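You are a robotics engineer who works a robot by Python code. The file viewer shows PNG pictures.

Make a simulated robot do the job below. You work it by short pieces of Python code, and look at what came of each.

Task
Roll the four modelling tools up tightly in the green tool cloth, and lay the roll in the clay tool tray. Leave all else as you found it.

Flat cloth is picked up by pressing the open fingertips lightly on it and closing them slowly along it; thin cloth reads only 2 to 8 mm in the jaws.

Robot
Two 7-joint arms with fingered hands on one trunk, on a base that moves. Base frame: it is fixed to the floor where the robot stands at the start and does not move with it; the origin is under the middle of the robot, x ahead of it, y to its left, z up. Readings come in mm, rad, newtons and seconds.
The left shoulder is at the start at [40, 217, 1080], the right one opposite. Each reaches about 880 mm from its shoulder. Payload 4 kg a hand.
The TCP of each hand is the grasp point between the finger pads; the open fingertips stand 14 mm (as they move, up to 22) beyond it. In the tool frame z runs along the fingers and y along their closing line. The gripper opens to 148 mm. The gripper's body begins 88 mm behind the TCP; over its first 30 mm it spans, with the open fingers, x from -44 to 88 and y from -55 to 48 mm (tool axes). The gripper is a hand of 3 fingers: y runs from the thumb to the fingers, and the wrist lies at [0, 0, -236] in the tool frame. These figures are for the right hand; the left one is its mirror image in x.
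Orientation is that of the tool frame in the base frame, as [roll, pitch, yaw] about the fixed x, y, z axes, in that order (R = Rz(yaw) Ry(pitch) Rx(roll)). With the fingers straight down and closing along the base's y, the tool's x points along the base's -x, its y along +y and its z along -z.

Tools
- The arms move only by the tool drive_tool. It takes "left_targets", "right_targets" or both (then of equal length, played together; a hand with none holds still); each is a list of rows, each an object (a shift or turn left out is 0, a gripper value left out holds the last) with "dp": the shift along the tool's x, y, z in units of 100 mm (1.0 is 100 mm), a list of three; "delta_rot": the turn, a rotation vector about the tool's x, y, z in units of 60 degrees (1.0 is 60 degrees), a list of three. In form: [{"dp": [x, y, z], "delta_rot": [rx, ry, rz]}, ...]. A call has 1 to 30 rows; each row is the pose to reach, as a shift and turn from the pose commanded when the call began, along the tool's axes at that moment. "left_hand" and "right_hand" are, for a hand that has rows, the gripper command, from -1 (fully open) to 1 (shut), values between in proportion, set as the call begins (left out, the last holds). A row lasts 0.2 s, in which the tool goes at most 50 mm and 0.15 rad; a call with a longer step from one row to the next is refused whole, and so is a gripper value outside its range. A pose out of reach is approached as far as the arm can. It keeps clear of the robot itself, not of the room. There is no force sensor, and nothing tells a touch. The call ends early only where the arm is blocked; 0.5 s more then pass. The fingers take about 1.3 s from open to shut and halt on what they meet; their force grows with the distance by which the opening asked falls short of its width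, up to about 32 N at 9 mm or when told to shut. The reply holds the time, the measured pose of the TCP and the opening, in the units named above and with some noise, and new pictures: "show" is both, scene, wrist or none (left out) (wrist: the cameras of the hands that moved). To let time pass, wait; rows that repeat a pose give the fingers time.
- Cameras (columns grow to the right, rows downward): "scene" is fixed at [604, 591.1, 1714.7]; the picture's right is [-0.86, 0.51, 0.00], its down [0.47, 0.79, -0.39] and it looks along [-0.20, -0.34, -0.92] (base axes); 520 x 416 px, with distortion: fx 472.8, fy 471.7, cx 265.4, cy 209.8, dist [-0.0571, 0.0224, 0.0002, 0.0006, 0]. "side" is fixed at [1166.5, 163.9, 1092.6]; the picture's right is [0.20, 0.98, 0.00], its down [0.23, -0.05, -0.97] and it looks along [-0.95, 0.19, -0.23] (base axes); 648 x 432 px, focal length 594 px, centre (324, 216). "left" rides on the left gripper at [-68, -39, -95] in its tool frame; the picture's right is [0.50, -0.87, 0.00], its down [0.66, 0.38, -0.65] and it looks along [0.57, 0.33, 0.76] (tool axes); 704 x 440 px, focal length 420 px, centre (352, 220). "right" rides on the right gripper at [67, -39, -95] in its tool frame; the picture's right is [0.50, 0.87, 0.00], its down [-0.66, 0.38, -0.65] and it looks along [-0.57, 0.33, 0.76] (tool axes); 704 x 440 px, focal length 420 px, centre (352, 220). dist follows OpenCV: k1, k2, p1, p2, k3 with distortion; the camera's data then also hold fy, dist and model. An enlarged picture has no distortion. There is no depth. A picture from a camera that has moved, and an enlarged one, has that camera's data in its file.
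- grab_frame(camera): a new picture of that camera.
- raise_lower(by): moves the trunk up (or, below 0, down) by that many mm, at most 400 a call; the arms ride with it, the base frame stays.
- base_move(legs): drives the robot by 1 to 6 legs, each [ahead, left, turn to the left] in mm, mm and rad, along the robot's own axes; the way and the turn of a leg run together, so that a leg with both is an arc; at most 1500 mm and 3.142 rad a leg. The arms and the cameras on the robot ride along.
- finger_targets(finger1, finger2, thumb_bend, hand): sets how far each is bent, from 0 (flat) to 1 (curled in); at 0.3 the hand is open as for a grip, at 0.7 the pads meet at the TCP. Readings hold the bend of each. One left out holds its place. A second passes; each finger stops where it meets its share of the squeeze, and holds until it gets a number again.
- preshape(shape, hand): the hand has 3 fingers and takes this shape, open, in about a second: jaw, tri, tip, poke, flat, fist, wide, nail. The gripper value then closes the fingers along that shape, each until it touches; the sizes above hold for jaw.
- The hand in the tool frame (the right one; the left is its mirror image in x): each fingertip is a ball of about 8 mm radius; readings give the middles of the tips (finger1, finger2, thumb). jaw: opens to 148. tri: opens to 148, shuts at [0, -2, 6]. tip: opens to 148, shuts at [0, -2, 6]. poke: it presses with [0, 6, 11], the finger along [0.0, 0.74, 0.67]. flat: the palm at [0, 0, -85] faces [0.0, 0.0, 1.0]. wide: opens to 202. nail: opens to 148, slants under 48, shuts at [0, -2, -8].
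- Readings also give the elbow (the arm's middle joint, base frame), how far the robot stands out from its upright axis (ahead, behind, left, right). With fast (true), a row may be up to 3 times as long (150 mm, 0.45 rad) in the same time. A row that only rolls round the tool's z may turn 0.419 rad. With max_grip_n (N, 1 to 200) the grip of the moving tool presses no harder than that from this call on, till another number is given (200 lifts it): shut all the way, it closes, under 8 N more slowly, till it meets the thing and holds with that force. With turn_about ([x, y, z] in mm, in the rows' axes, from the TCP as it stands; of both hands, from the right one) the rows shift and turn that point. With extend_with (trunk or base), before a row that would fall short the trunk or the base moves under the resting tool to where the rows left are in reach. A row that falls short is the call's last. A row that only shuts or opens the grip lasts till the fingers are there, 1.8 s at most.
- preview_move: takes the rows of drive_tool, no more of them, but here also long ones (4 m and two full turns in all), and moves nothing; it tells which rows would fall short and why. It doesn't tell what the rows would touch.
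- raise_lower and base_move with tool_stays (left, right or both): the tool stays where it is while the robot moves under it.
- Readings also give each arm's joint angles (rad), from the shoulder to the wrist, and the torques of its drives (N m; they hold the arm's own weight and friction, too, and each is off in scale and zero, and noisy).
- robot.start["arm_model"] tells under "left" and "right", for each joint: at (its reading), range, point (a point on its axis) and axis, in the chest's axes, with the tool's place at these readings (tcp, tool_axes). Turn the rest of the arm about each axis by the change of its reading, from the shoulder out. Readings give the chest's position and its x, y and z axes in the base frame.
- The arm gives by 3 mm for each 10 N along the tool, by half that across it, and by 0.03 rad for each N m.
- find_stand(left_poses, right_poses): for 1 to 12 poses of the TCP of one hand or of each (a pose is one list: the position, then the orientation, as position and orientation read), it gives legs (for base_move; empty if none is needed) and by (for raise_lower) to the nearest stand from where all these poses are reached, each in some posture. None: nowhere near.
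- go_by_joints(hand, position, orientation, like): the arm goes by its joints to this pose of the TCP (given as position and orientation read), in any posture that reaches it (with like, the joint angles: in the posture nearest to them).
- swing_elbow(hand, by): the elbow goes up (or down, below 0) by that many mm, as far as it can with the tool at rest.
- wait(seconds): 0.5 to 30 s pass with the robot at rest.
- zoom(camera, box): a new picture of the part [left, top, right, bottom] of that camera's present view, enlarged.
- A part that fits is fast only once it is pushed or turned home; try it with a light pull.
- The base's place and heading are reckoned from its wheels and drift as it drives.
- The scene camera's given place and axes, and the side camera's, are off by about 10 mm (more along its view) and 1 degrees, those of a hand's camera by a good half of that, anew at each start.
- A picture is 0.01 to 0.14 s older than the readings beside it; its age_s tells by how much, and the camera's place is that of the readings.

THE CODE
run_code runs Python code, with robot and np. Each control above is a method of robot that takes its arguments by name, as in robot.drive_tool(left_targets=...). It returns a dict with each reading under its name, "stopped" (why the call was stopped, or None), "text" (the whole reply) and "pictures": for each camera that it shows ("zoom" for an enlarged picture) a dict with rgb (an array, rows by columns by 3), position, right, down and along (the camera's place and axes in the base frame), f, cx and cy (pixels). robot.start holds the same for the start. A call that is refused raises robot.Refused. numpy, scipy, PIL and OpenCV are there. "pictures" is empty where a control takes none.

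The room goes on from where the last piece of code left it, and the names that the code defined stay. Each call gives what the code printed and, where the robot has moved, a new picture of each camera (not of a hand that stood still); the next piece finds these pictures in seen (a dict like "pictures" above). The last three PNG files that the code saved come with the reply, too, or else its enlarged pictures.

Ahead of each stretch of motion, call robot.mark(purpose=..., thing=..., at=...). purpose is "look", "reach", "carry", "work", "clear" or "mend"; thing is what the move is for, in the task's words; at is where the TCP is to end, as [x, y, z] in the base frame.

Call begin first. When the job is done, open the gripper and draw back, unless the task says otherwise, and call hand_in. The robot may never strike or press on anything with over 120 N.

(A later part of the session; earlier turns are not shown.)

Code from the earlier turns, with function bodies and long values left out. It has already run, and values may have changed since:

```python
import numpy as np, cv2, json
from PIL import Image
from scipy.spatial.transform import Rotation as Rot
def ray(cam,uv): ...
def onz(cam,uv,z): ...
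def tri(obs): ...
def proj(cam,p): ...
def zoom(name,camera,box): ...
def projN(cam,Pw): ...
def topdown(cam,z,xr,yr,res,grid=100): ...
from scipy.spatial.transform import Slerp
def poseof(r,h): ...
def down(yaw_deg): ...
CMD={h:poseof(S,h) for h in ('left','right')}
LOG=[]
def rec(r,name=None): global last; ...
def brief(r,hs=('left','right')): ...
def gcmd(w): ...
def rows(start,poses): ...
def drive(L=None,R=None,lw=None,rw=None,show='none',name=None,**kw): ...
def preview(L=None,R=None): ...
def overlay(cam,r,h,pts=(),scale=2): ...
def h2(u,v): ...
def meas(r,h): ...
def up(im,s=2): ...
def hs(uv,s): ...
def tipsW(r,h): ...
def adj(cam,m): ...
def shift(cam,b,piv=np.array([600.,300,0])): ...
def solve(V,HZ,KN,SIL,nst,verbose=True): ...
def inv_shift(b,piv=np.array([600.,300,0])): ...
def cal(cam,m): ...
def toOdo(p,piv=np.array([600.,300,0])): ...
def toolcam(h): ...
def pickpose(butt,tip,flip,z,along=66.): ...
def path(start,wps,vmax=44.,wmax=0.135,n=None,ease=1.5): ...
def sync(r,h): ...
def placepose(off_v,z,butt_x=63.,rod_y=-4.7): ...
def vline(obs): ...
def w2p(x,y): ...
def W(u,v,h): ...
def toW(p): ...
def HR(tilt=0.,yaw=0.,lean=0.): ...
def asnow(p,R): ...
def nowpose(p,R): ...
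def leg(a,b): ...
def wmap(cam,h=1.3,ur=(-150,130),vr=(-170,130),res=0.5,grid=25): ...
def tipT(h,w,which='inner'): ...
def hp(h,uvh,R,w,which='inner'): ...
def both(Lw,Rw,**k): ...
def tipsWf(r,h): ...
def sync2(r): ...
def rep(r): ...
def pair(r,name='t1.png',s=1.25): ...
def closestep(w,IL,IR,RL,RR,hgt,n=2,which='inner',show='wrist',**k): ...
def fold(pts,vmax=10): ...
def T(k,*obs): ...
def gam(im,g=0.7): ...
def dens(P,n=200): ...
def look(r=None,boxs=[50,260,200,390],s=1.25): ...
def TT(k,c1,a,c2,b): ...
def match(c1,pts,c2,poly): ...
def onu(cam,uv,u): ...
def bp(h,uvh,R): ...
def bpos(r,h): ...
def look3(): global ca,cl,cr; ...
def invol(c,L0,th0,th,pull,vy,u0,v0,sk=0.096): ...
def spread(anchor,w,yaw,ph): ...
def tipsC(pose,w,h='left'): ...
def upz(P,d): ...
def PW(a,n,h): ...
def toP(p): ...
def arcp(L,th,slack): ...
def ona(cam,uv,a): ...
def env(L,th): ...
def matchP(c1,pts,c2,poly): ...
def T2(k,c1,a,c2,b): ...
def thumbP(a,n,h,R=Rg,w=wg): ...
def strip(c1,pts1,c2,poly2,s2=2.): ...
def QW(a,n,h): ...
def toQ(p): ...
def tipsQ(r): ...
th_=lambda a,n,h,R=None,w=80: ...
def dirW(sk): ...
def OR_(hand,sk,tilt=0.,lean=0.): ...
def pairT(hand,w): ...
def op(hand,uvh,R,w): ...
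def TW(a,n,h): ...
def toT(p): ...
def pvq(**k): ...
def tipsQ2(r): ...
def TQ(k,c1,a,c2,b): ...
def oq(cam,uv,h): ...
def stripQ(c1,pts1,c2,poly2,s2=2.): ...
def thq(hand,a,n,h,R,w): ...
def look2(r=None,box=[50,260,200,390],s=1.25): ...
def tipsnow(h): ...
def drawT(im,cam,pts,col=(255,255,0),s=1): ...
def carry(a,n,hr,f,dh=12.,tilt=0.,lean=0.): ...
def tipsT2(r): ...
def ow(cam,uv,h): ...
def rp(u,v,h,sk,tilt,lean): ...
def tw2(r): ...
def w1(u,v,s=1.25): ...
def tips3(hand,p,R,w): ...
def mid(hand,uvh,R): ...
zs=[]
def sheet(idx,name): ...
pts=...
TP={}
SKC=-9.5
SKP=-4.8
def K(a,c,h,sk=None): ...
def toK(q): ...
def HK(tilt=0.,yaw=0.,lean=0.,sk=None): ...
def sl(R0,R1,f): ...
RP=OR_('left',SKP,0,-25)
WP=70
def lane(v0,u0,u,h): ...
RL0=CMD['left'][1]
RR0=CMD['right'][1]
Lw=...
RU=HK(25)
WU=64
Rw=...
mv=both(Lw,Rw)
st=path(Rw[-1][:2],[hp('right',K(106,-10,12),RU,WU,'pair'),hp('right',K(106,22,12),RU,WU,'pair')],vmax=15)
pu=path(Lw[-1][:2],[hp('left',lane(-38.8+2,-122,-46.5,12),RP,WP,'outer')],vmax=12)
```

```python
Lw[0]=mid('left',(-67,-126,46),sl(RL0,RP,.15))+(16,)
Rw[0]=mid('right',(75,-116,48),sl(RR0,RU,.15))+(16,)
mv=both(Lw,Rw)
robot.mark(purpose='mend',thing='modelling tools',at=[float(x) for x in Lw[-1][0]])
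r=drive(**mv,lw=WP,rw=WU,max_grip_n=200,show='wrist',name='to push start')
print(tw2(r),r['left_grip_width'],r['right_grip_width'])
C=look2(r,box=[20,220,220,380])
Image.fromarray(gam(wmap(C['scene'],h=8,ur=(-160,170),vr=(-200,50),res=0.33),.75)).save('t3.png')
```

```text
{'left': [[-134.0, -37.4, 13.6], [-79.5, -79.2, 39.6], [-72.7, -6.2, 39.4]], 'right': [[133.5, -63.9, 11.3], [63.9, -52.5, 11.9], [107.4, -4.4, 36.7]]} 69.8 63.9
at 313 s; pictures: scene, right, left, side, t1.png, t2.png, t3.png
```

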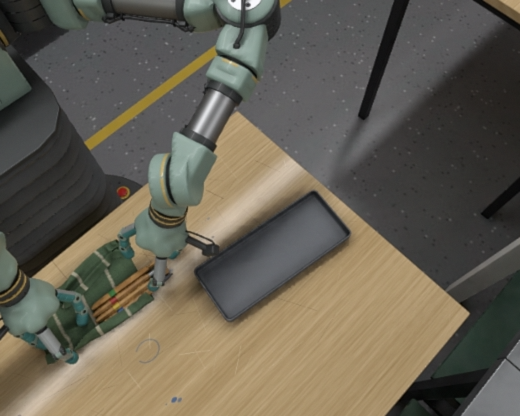

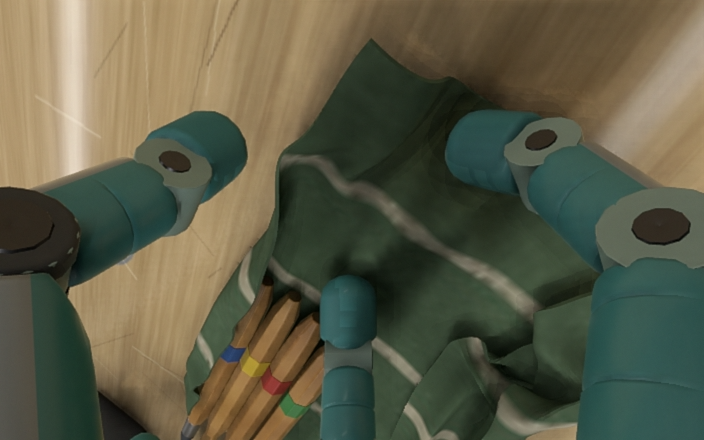

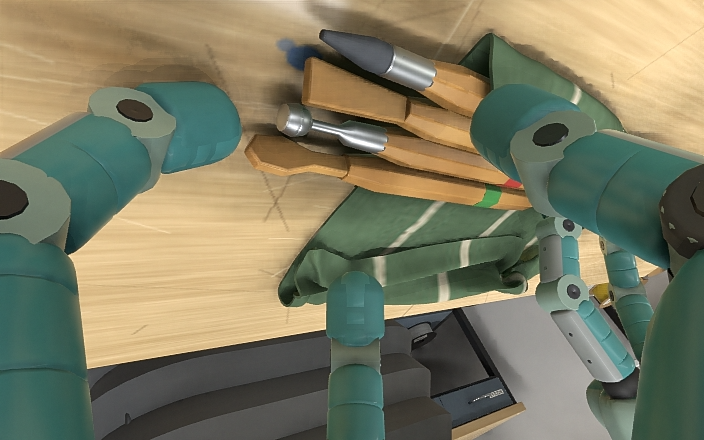

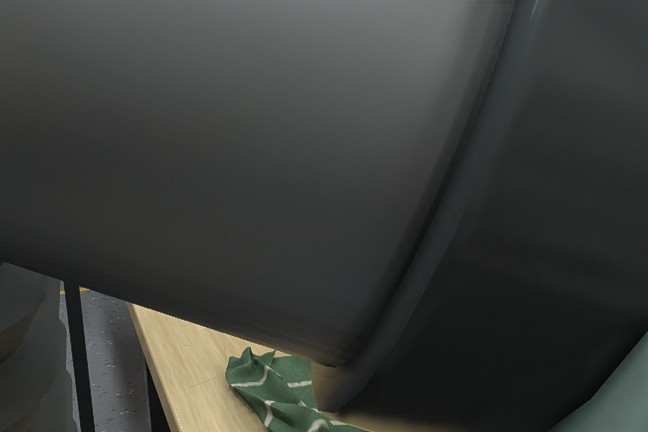

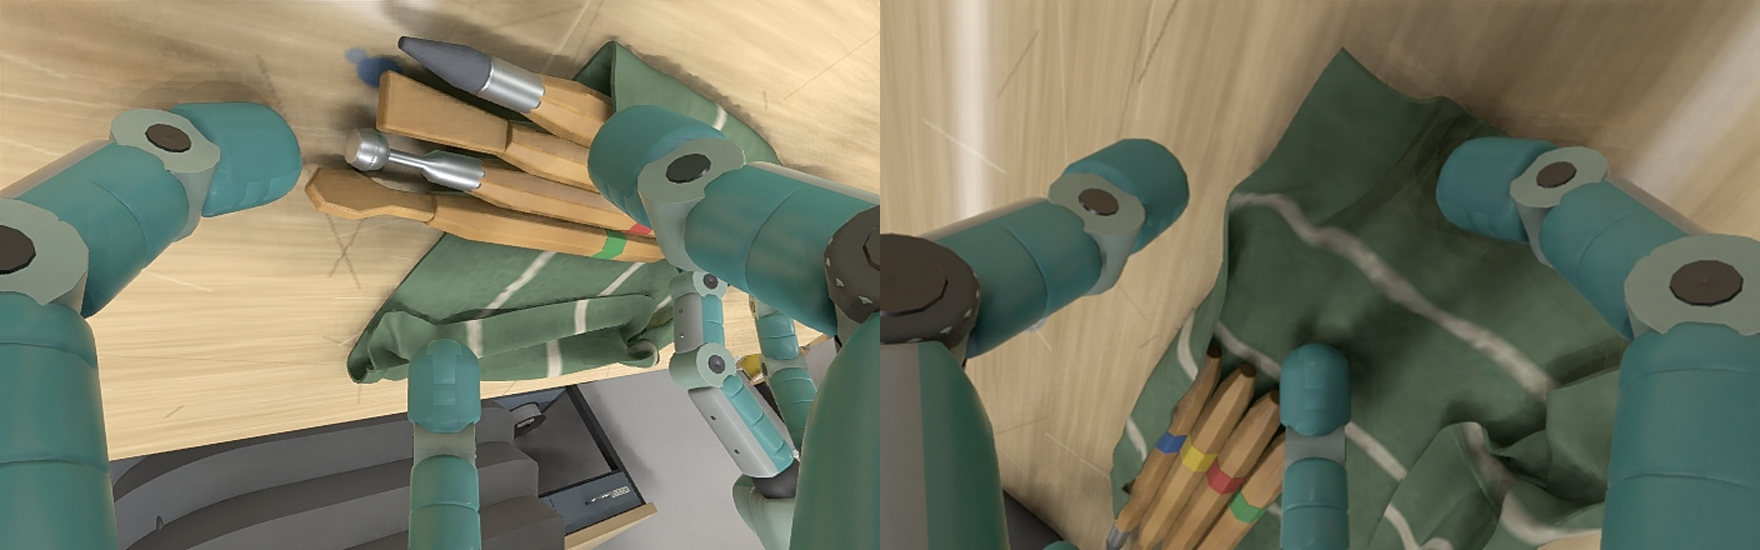

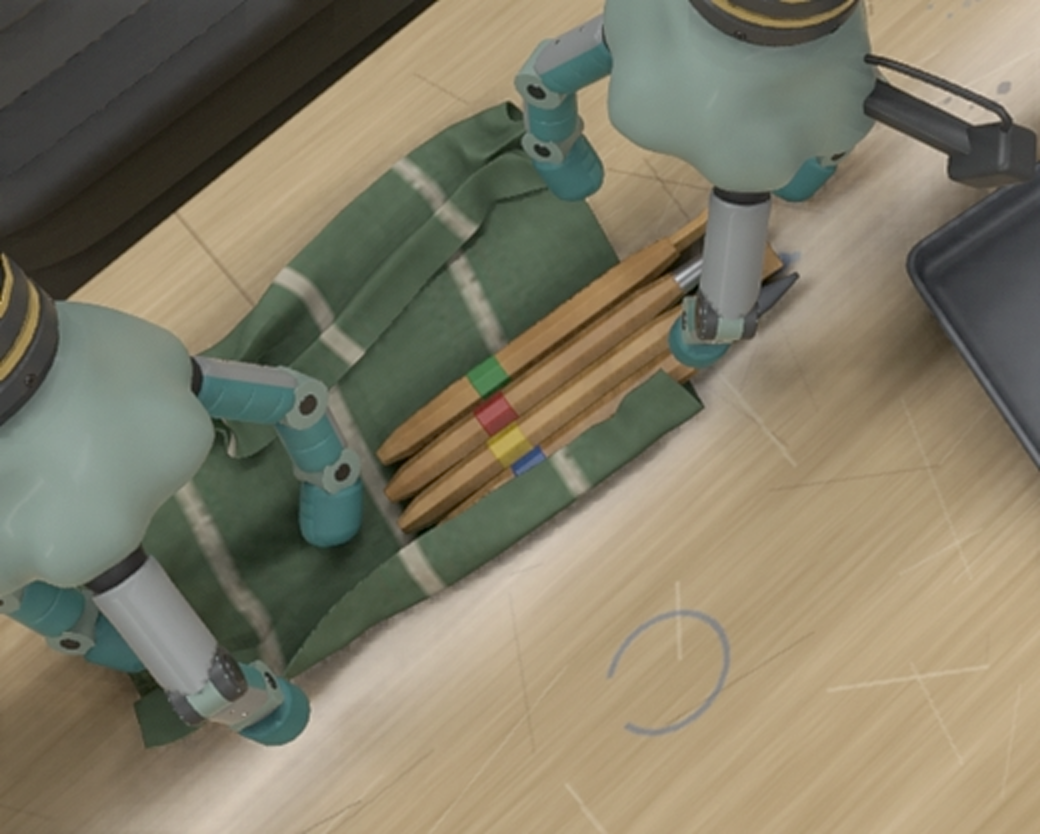

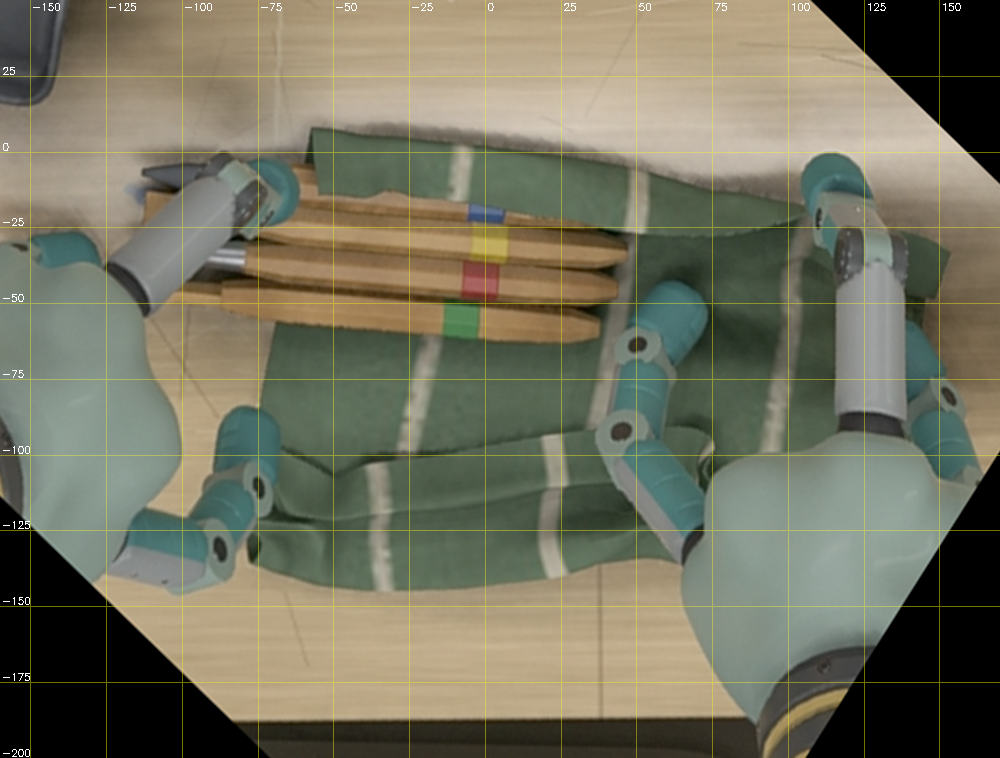

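```python
st=path(CMD['right'],[hp('right',K(106,-10,12.5),RU,WU,'pair'),hp('right',K(104,24,12.5),RU,WU,'pair')],vmax=14)
robot.mark(purpose='mend',thing='green tool cloth',at=[float(x) for x in st[-1][0]])
r=drive(R=st,show='wrist',name='unroll far flap')
print(tw2(r))
C=look2(r,box=[20,220,220,380])
Image.fromarray(gam(wmap(C['scene'],h=8,ur=(-160,170),vr=(-160,70),res=0.33),.75)).save('t3.png')
```

```text
{'left': [[-134.1, -37.1, 14.2], [-79.5, -78.8, 40.2], [-72.8, -5.8, 40.0]], 'right': [[140.3, 1.9, 11.3], [70.8, 13.5, 11.9], [114.4, 61.5, 36.7]]}
at 315 s; pictures: scene, right, side, t1.png, t2.png, t3.png
```

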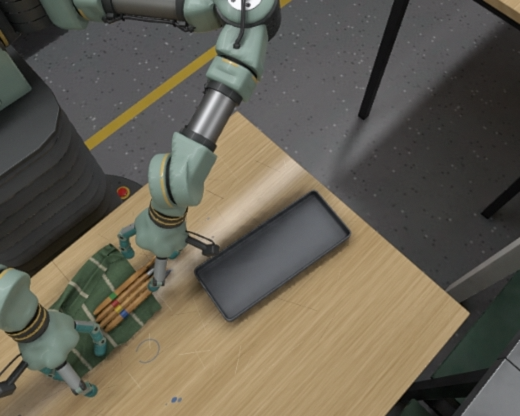

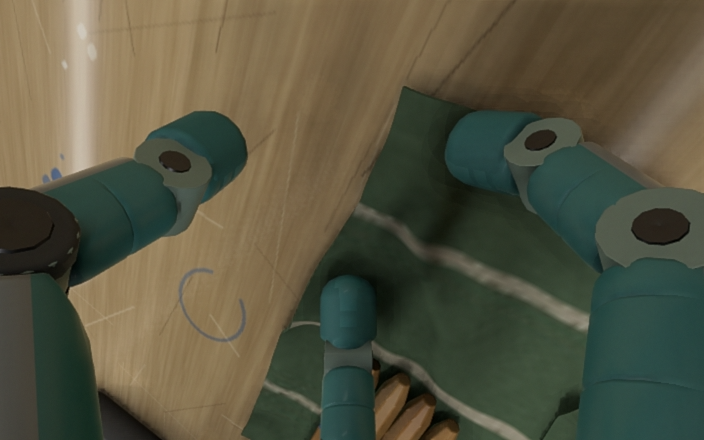

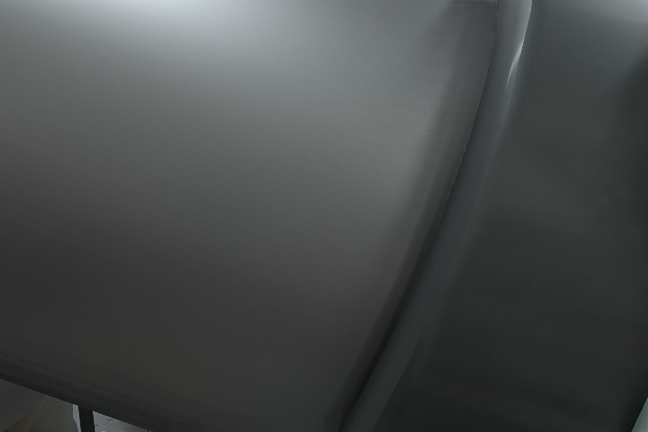

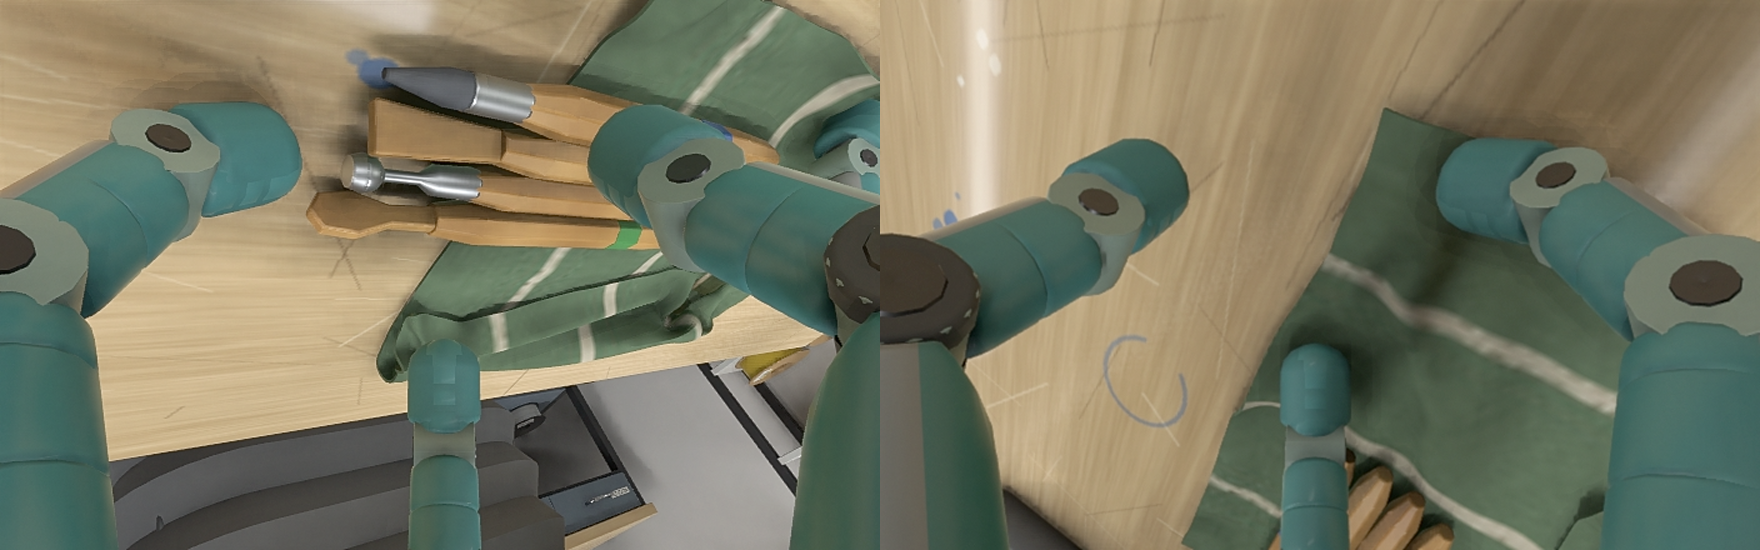

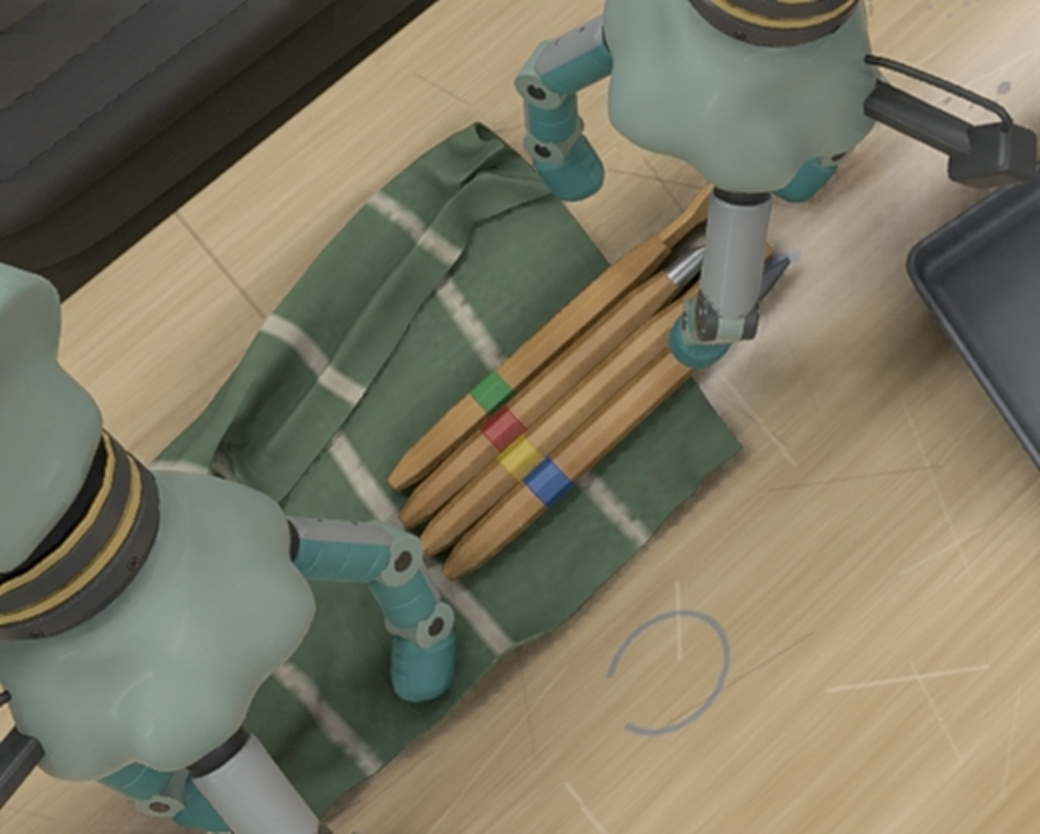

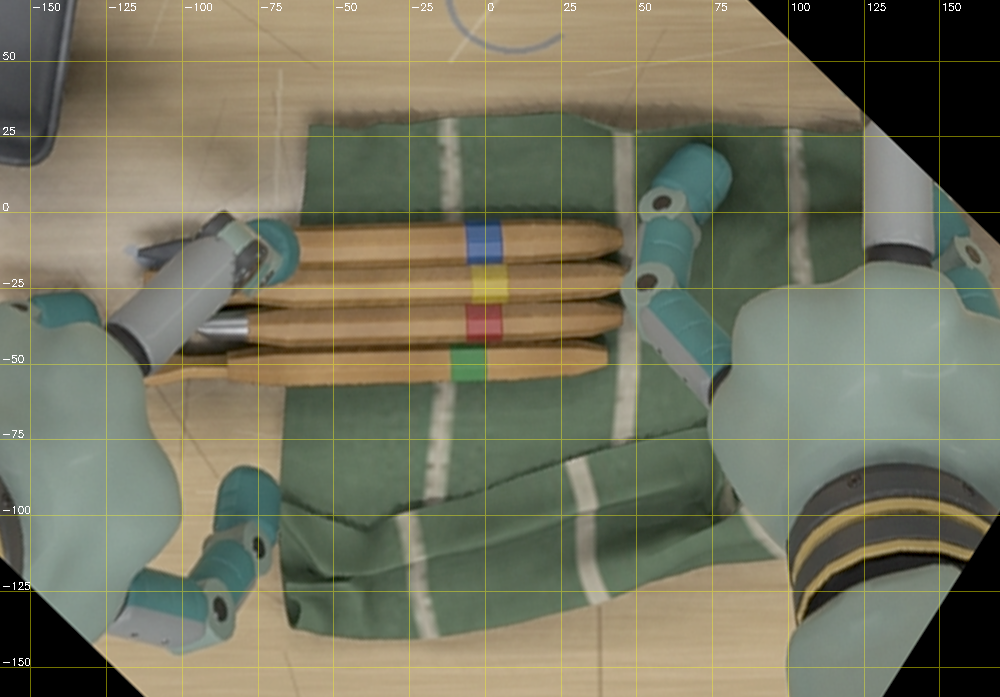

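```python
cL=C['left']; cS=C['scene']; cR=C['right']
for k,p in {'G tip':(306,213),'G neck':(435,218),'R ball':(364,173),'R fer':(481,183),'Y c1':(369,153),'Y c2':(373,100),'Y neck':(503,145),'B tip':(384,73),'B fer':(533,103)}.items():
    print(k,ow(cL,w1(*p),8.5))
for k,p in {'G butt':(394,482),'R butt':(405,520),'Y butt':(426,551),'B butt':(447,573),'G neck':(665,245),'B tip':(792,260),'G band':(490,393),'B band':(547,482)}.items():
    print('scene',k,ow(cS,h2(*p),8.5))
for k,p in {'edgeL near':(608,264),'edgeL far':(700,388),'cornerL':(740,448),'hem s1':(646,545),'hem s2':(505,652),'hem s3':(374,775),'s1 near':(443,288),'s2 near':(337,438),'s3':(283,668)}.items():
    print('scene',k,ow(cS,h2(*p),2))
print('cornerR',ow(cR,w1(1386-880,108),3),'edgeR',ow(cR,w1(1480-880,137),2),'hem s3',ow(cR,w1(1323-880,258),2),'s3 near',ow(cR,w1(1612-880,402),2))
print('edgeL',ow(cL,w1(448,243),1.5),ow(cL,w1(402,310),1.5),ow(cL,w1(570,80),1.5))
for nm,obs in {'near hem s1':[(cL,w1(497,314)),(cS,h2(455,262))],'near hem s2':[(cL,w1(613,285)),(cS,h2(360,398))],'fold s2':[(cL,w1(587,360)),(cS,h2(266,322))]}.items():
    p,e=tri(obs); print(nm,toW(p).round(1),np.round(e,1))
```

```text
G tip [-120.5, -52.3, 8.5]
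G neck [-84.3, -50.5, 8.5]
R ball [-110.4, -38.5, 8.5]
R fer [-76.4, -36.8, 8.5]
Y c1 [-111.3, -32.8, 8.5]
Y c2 [-115.3, -19.8, 8.5]
Y neck [-77.0, -24.3, 8.5]
B tip [-115.3, -13.6, 8.5]
B fer [-75.9, -11.7, 8.5]
scene G butt [39.0, -47.6, 8.5]
scene R butt [44.1, -34.0, 8.5]
scene Y butt [45.2, -20.0, 8.5]
scene B butt [44.5, -8.7, 8.5]
scene G neck [-85.0, -49.1, 8.5]
scene B tip [-115.2, -11.9, 8.5]
scene G band [-4.9, -49.6, 8.5]
scene B band [-0.2, -9.7, 8.5]
scene edgeL near [-65.3, -60.7, 2.0]
scene edgeL far [-60.6, -0.3, 2.0]
scene cornerL [-57.2, 26.9, 2.0]
scene hem s1 [-11.3, 30.4, 2.0]
scene hem s2 [47.0, 25.2, 2.0]
scene hem s3 [103.9, 26.7, 2.0]
scene s1 near [-15.7, -96.0, 2.0]
scene s2 near [45.2, -77.4, 2.0]
scene s3 [105.8, -24.4, 2.0]
cornerR [145.6, 28.8, 3.0] edgeR [149.3, 6.9, 2.0] hem s3 [101.1, 27.4, 2.0] s3 near [106.7, -55.6, 2.0]
edgeL [-67.9, -66.7, 1.5] [-69.4, -101.5, 1.5] [-62.3, -6.6, 1.5]
near hem s1 [ -25.6 -101.     4.4] [1.2 1.2]
near hem s2 [ 30.1 -83.7   4.2] [1. 1.]
fold s2 [  36.6 -123.1   18.9] [0.3 0.3]
at 315 s; pictures: none, as the robot has not moved
```

```python
SKC=-0.5; SKP=1.4
RP=OR_('left',SKP,0,-25)
RN=HK(0,0,0,sk=6); WN=44
Rw=[hp('right',(104,0,30),sl(RU,RN,.25),WN,'pair')+(14,),hp('right',(74,-52,28),RN,WN,'pair')]
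Lw=[hp('left',lane(-31.8,-122,-130,10.3),RP,WP,'outer')]
mv=both(Lw,Rw,vmax=30)
robot.mark(purpose='mend',thing='green tool cloth',at=[float(x) for x in Rw[-1][0]])
r=drive(**mv,rw=WN,max_grip_n=200,show='wrist',name='to near hem')
print(tw2(r))
C=look2(r,box=[20,220,220,380])
Image.fromarray(gam(wmap(C['right'],h=8,ur=(-80,180),vr=(-170,40),res=0.3),.7)).save('t3.png')
```

```text
{'left': [[-129.8, -33.4, 10.0], [-71.1, -68.9, 35.9], [-72.2, 4.4, 35.4]], 'right': [[100.4, -48.0, 28.1], [48.9, -53.5, 28.1], [70.2, -6.1, 27.9]]}
at 318 s; pictures: scene, right, left, side, t1.png, t2.png, t3.png
```

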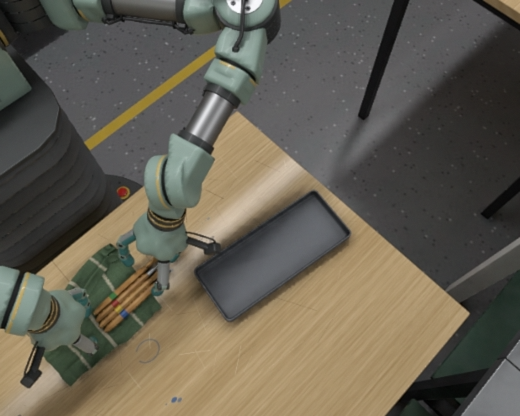

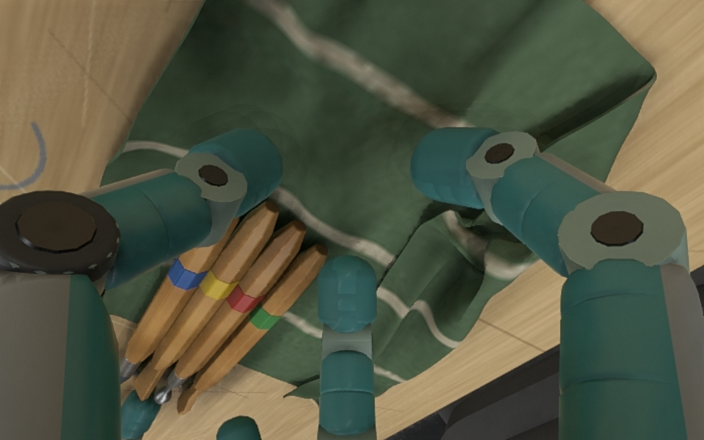

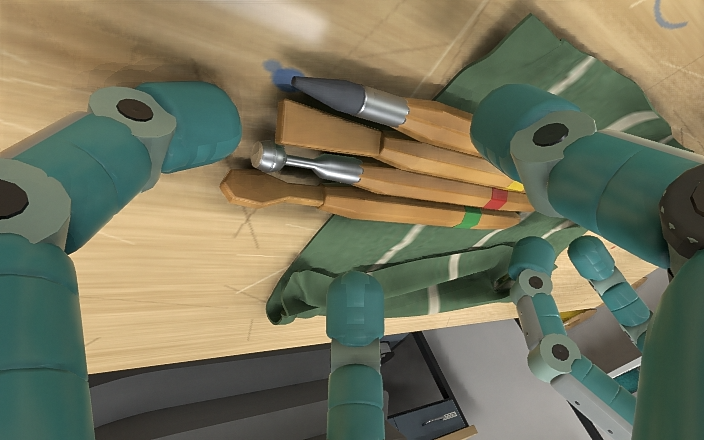

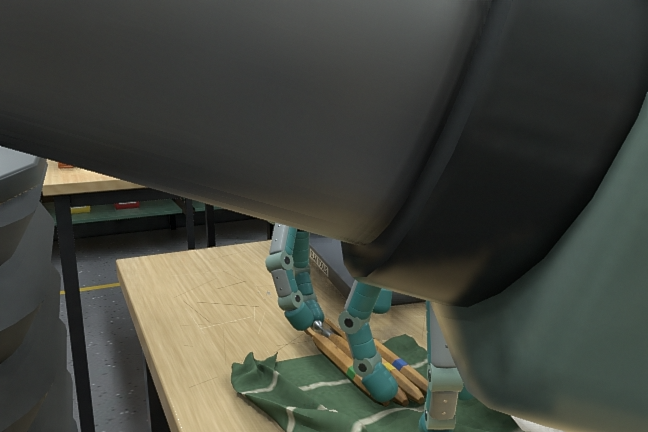

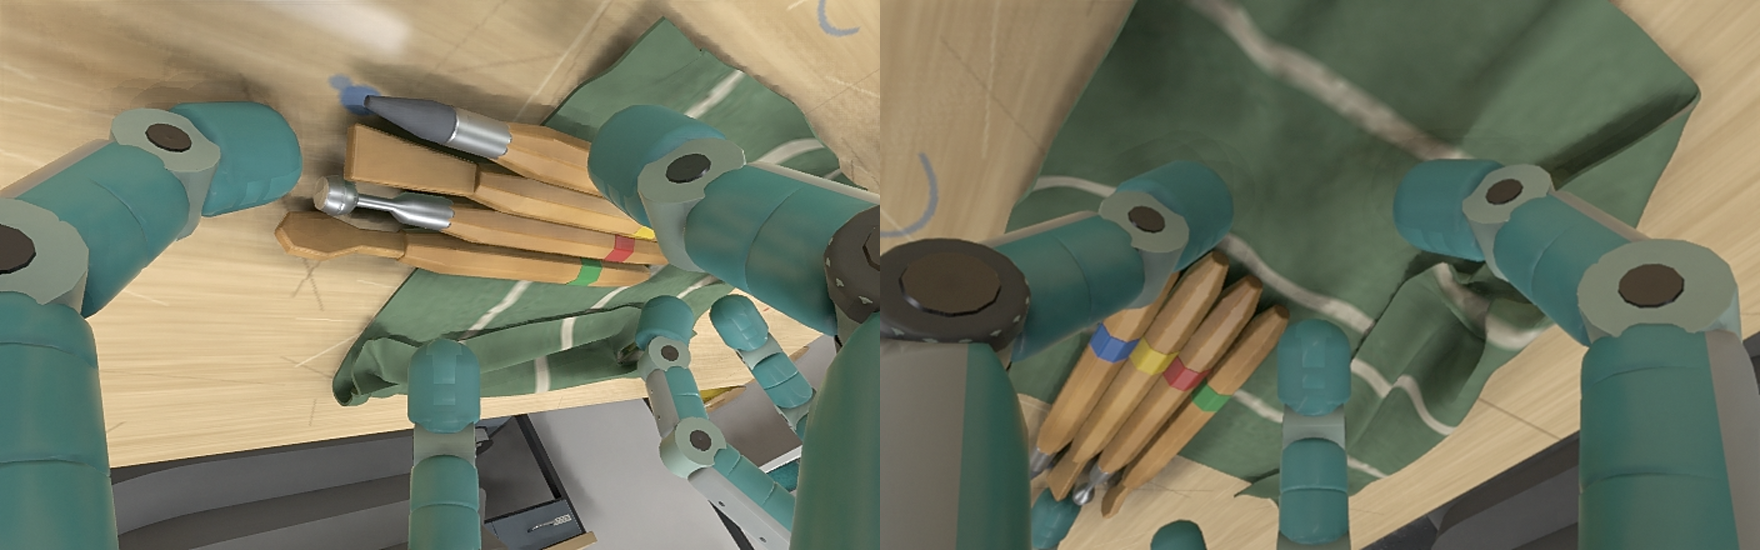

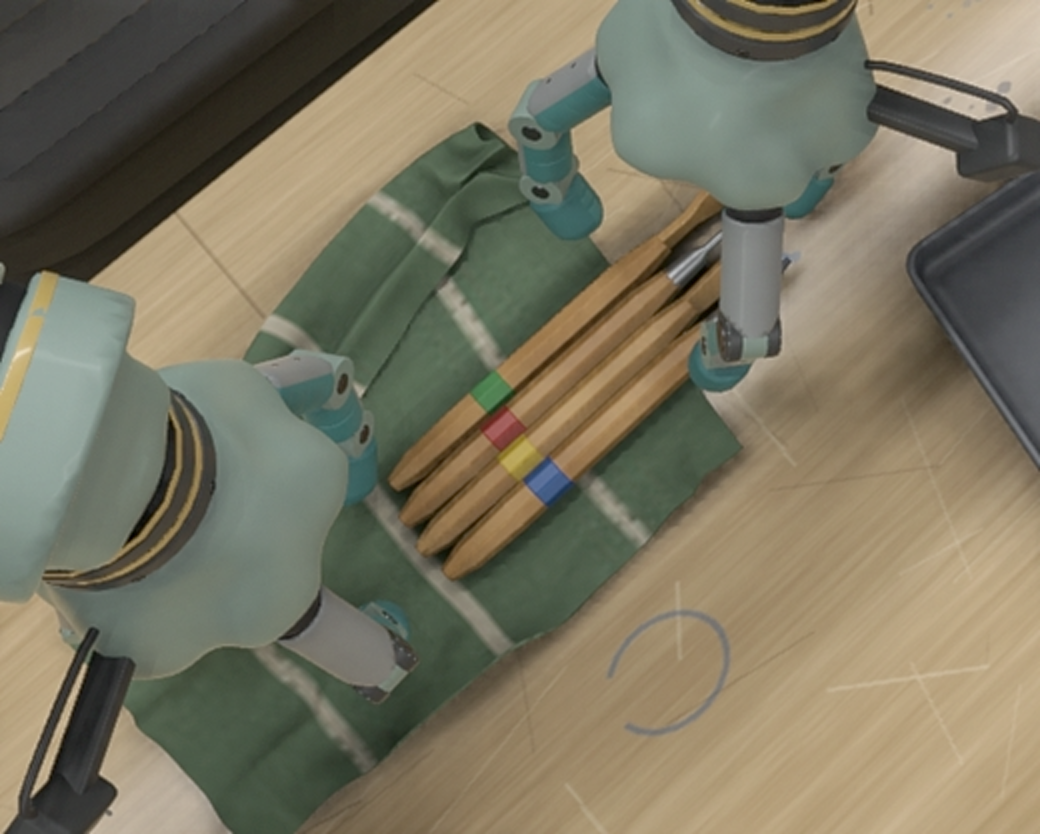

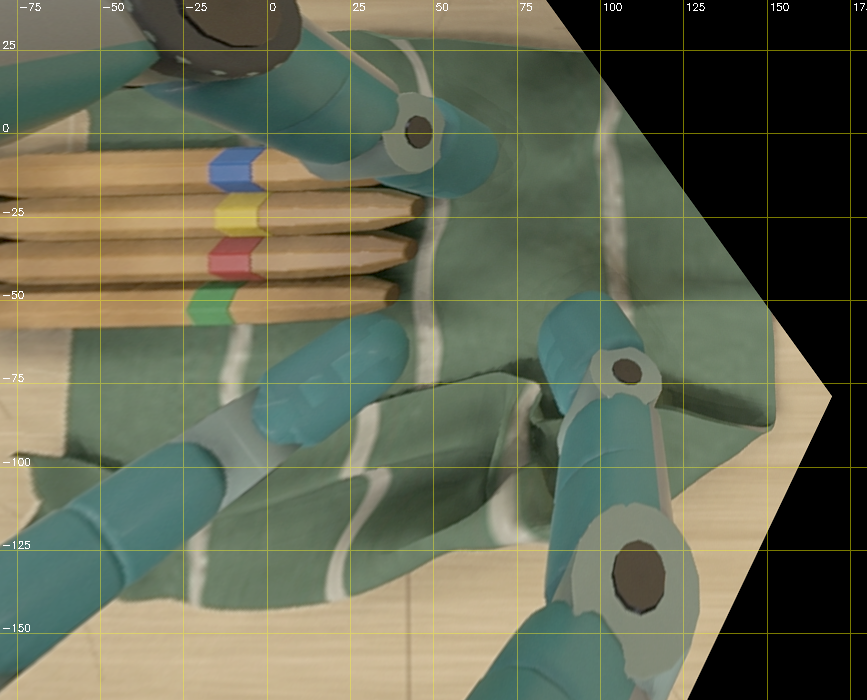

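```python
RN=HK(0,0,0,sk=3); WN=86
Rw=[hp('right',(86,-60,22),RN,WN,'pair')+(6,),hp('right',(88,-64,13.2),RN,WN,'pair')+(7,),hp('right',(88,-80,12.8),RN,WN,'pair')+(12,),hp('right',(88,-190,12.8),RN,WN,'pair')+(16,)]
P_=path(CMD['right'],Rw); print(len(P_),pvq(R=P_))
for p,R in P_: print(tips3('right',p,R,WN))
```

```text
14 every row is in reach
[[120.7, -57.3, 27.9], [32.8, -66.0, 27.9], [69.1, 14.5, 27.9]]
[[125.2, -56.5, 26.6], [37.1, -63.8, 26.6], [74.9, 16.1, 26.6]]
[[129.3, -57.2, 23.2], [41.1, -62.5, 23.2], [80.7, 16.5, 23.2]]
[[131.3, -59.0, 17.4], [43.1, -63.6, 17.4], [83.2, 15.1, 17.4]]
[[132.4, -64.4, 13.0], [44.2, -69.0, 13.0], [84.3, 9.7, 13.0]]
[[132.1, -76.0, 12.8], [43.9, -80.6, 12.8], [84.0, -1.9, 12.8]]
[[132.1, -91.0, 12.8], [43.9, -95.6, 12.8], [84.0, -16.9, 12.8]]
[[132.1, -106.4, 12.8], [43.9, -111.1, 12.8], [84.0, -32.4, 12.8]]
[[132.1, -121.9, 12.8], [43.9, -126.5, 12.8], [84.0, -47.8, 12.8]]
[[132.1, -137.4, 12.8], [43.9, -142.0, 12.8], [84.0, -63.3, 12.8]]
[[132.1, -152.9, 12.8], [43.9, -157.5, 12.8], [84.0, -78.8, 12.8]]
[[132.1, -168.3, 12.8], [43.9, -173.0, 12.8], [84.0, -94.3, 12.8]]
[[132.1, -182.5, 12.8], [43.9, -187.2, 12.8], [84.0, -108.4, 12.8]]
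[[132.1, -187.7, 12.8], [43.9, -192.3, 12.8], [84.0, -113.6, 12.8]]
at 318 s; pictures: scene, side
```

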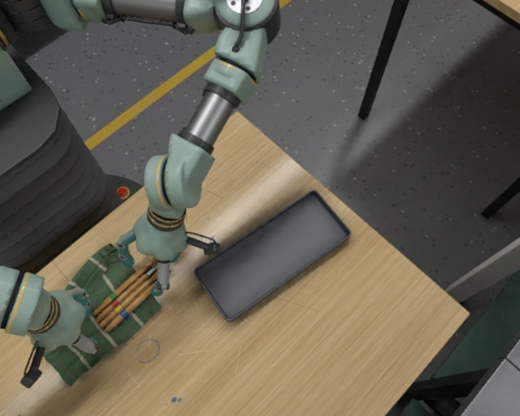

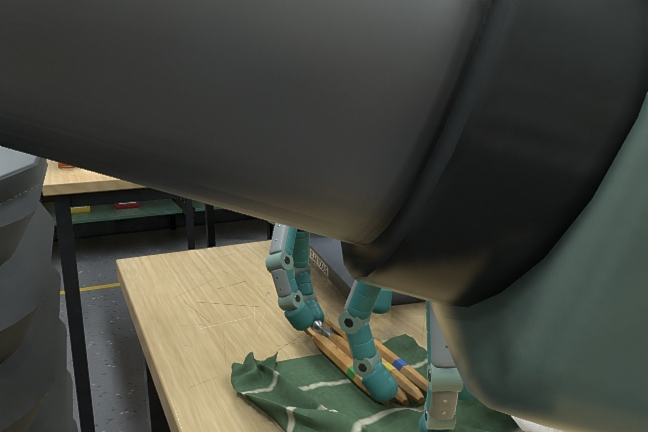

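```python
P_=path(CMD['right'],Rw[:3]+[hp('right',(88,-135,12.8),RN,WN,'pair')+(15,)])
robot.mark(purpose='mend',thing='green tool cloth',at=[float(x) for x in Rw[-1][0]])
r=drive(R=P_,rw=WN,max_grip_n=200,show='wrist',name='unroll near 1')
print(tw2(r))
C=look2(r,box=[10,210,210,370])
Image.fromarray(gam(wmap(C['scene'],h=5,ur=(-140,180),vr=(-200,50),res=0.33),.7)).save('t3.png')
```

```text
{'left': [[-128.8, -34.4, 9.2], [-71.0, -68.5, 36.0], [-72.1, 4.8, 35.4]], 'right': [[131.4, -132.4, 11.6], [43.1, -137.2, 11.3], [83.0, -59.3, 11.4]]}
at 320 s; pictures: scene, right, side, t1.png, t2.png, t3.png
```

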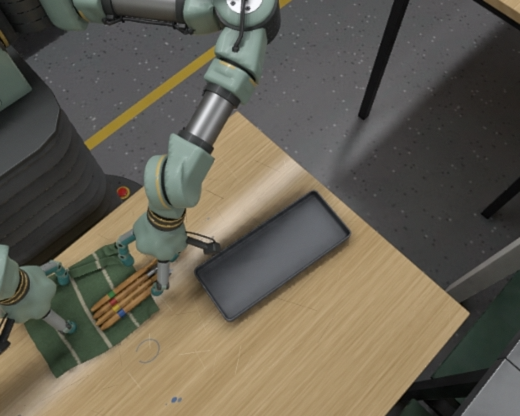

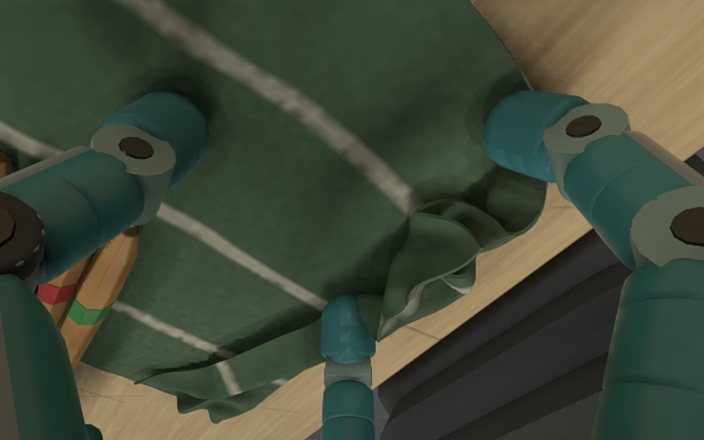

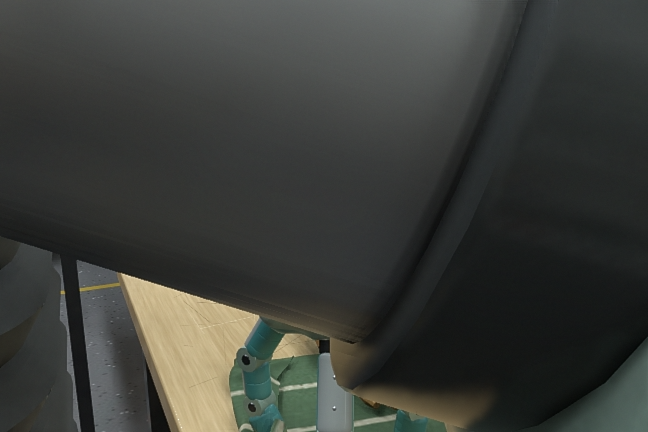

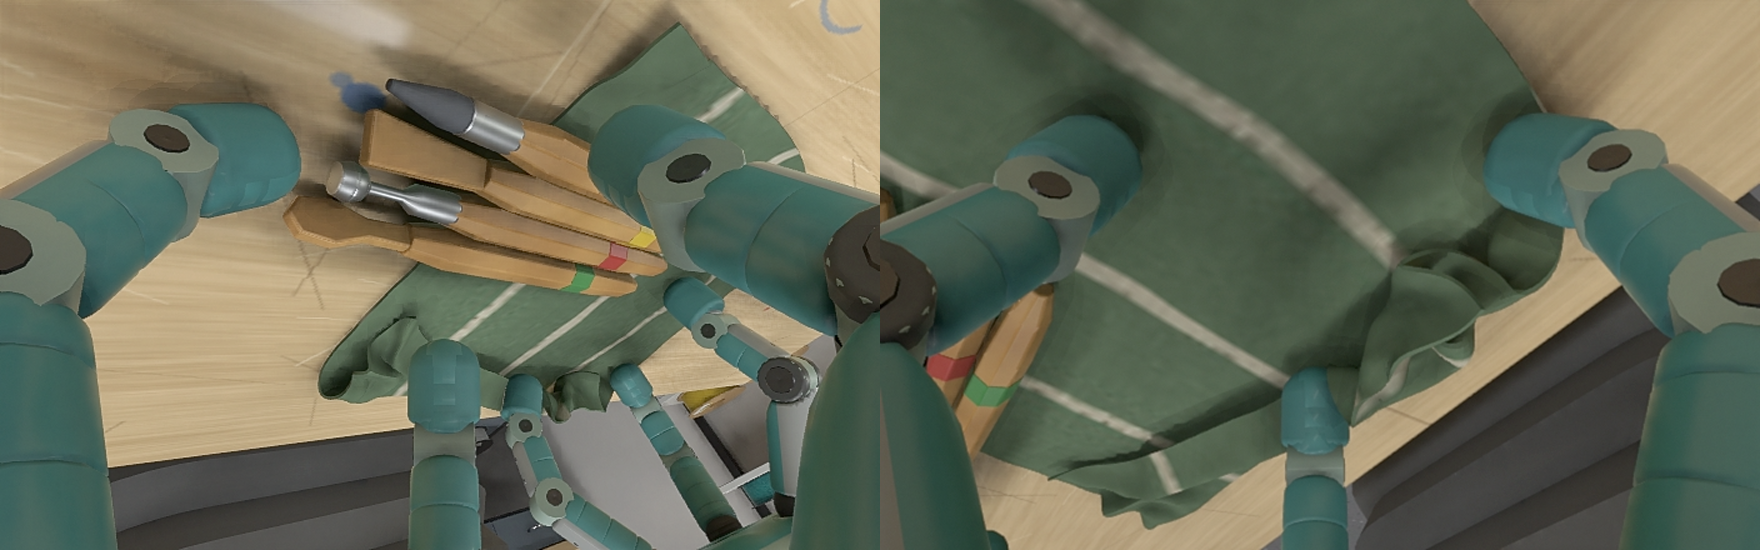

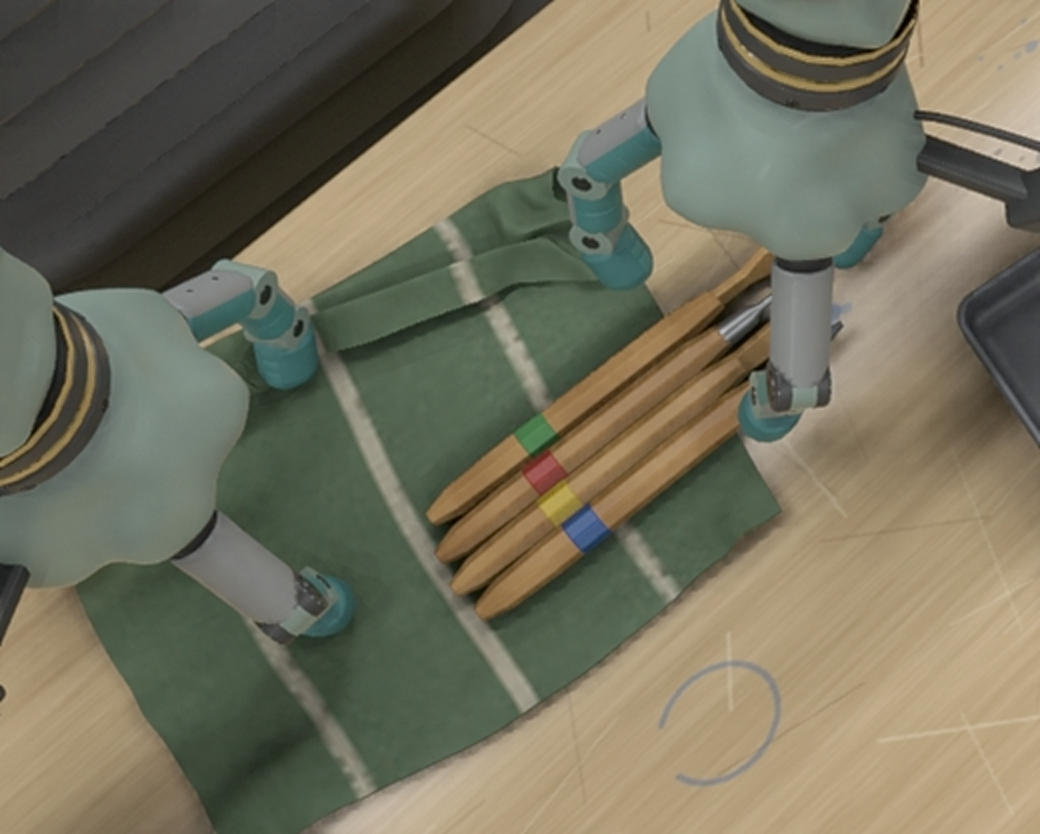

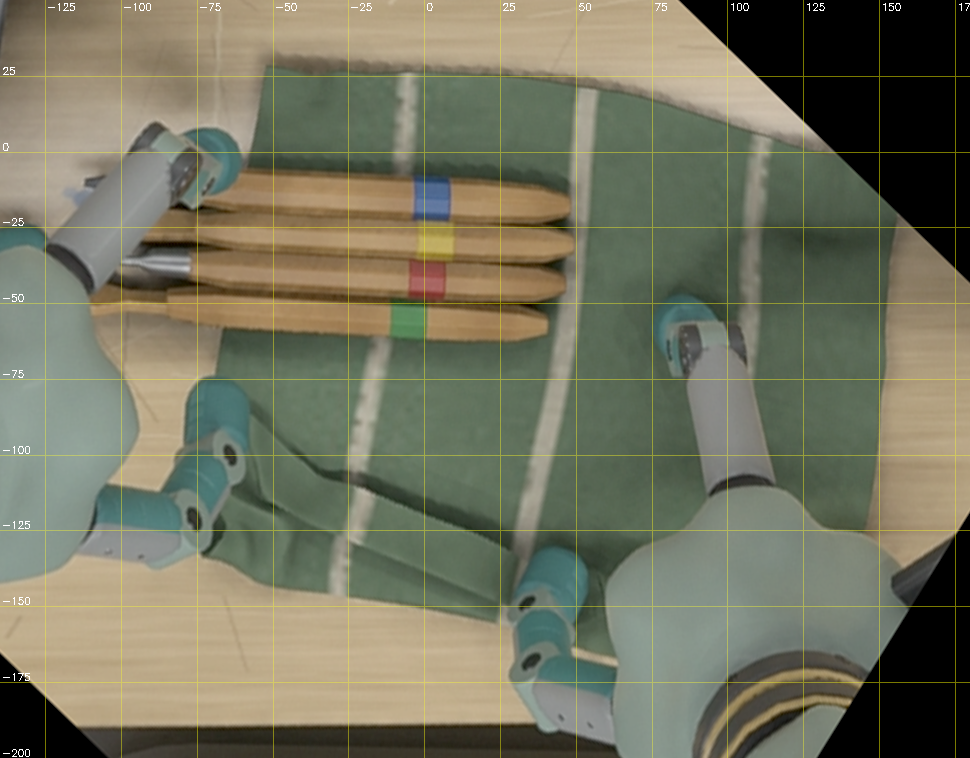

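```python
z1=robot.zoom(camera='right',box=[310,140,570,370])['pictures']['zoom']
Image.fromarray(up(gam(z1['rgb'],.6),2)).save('t1.png')
z2=robot.zoom(camera='left',box=[400,265,530,355])['pictures']['zoom']
Image.fromarray(up(gam(z2['rgb'],.6),2)).save('t2.png')
Image.fromarray(gam(wmap(C['right'],h=8,ur=(-80,180),vr=(-200,-40),res=0.25),.6)).save('t3.png')
```

```text
at 320 s; pictures: t1.png, t2.png, t3.png
```

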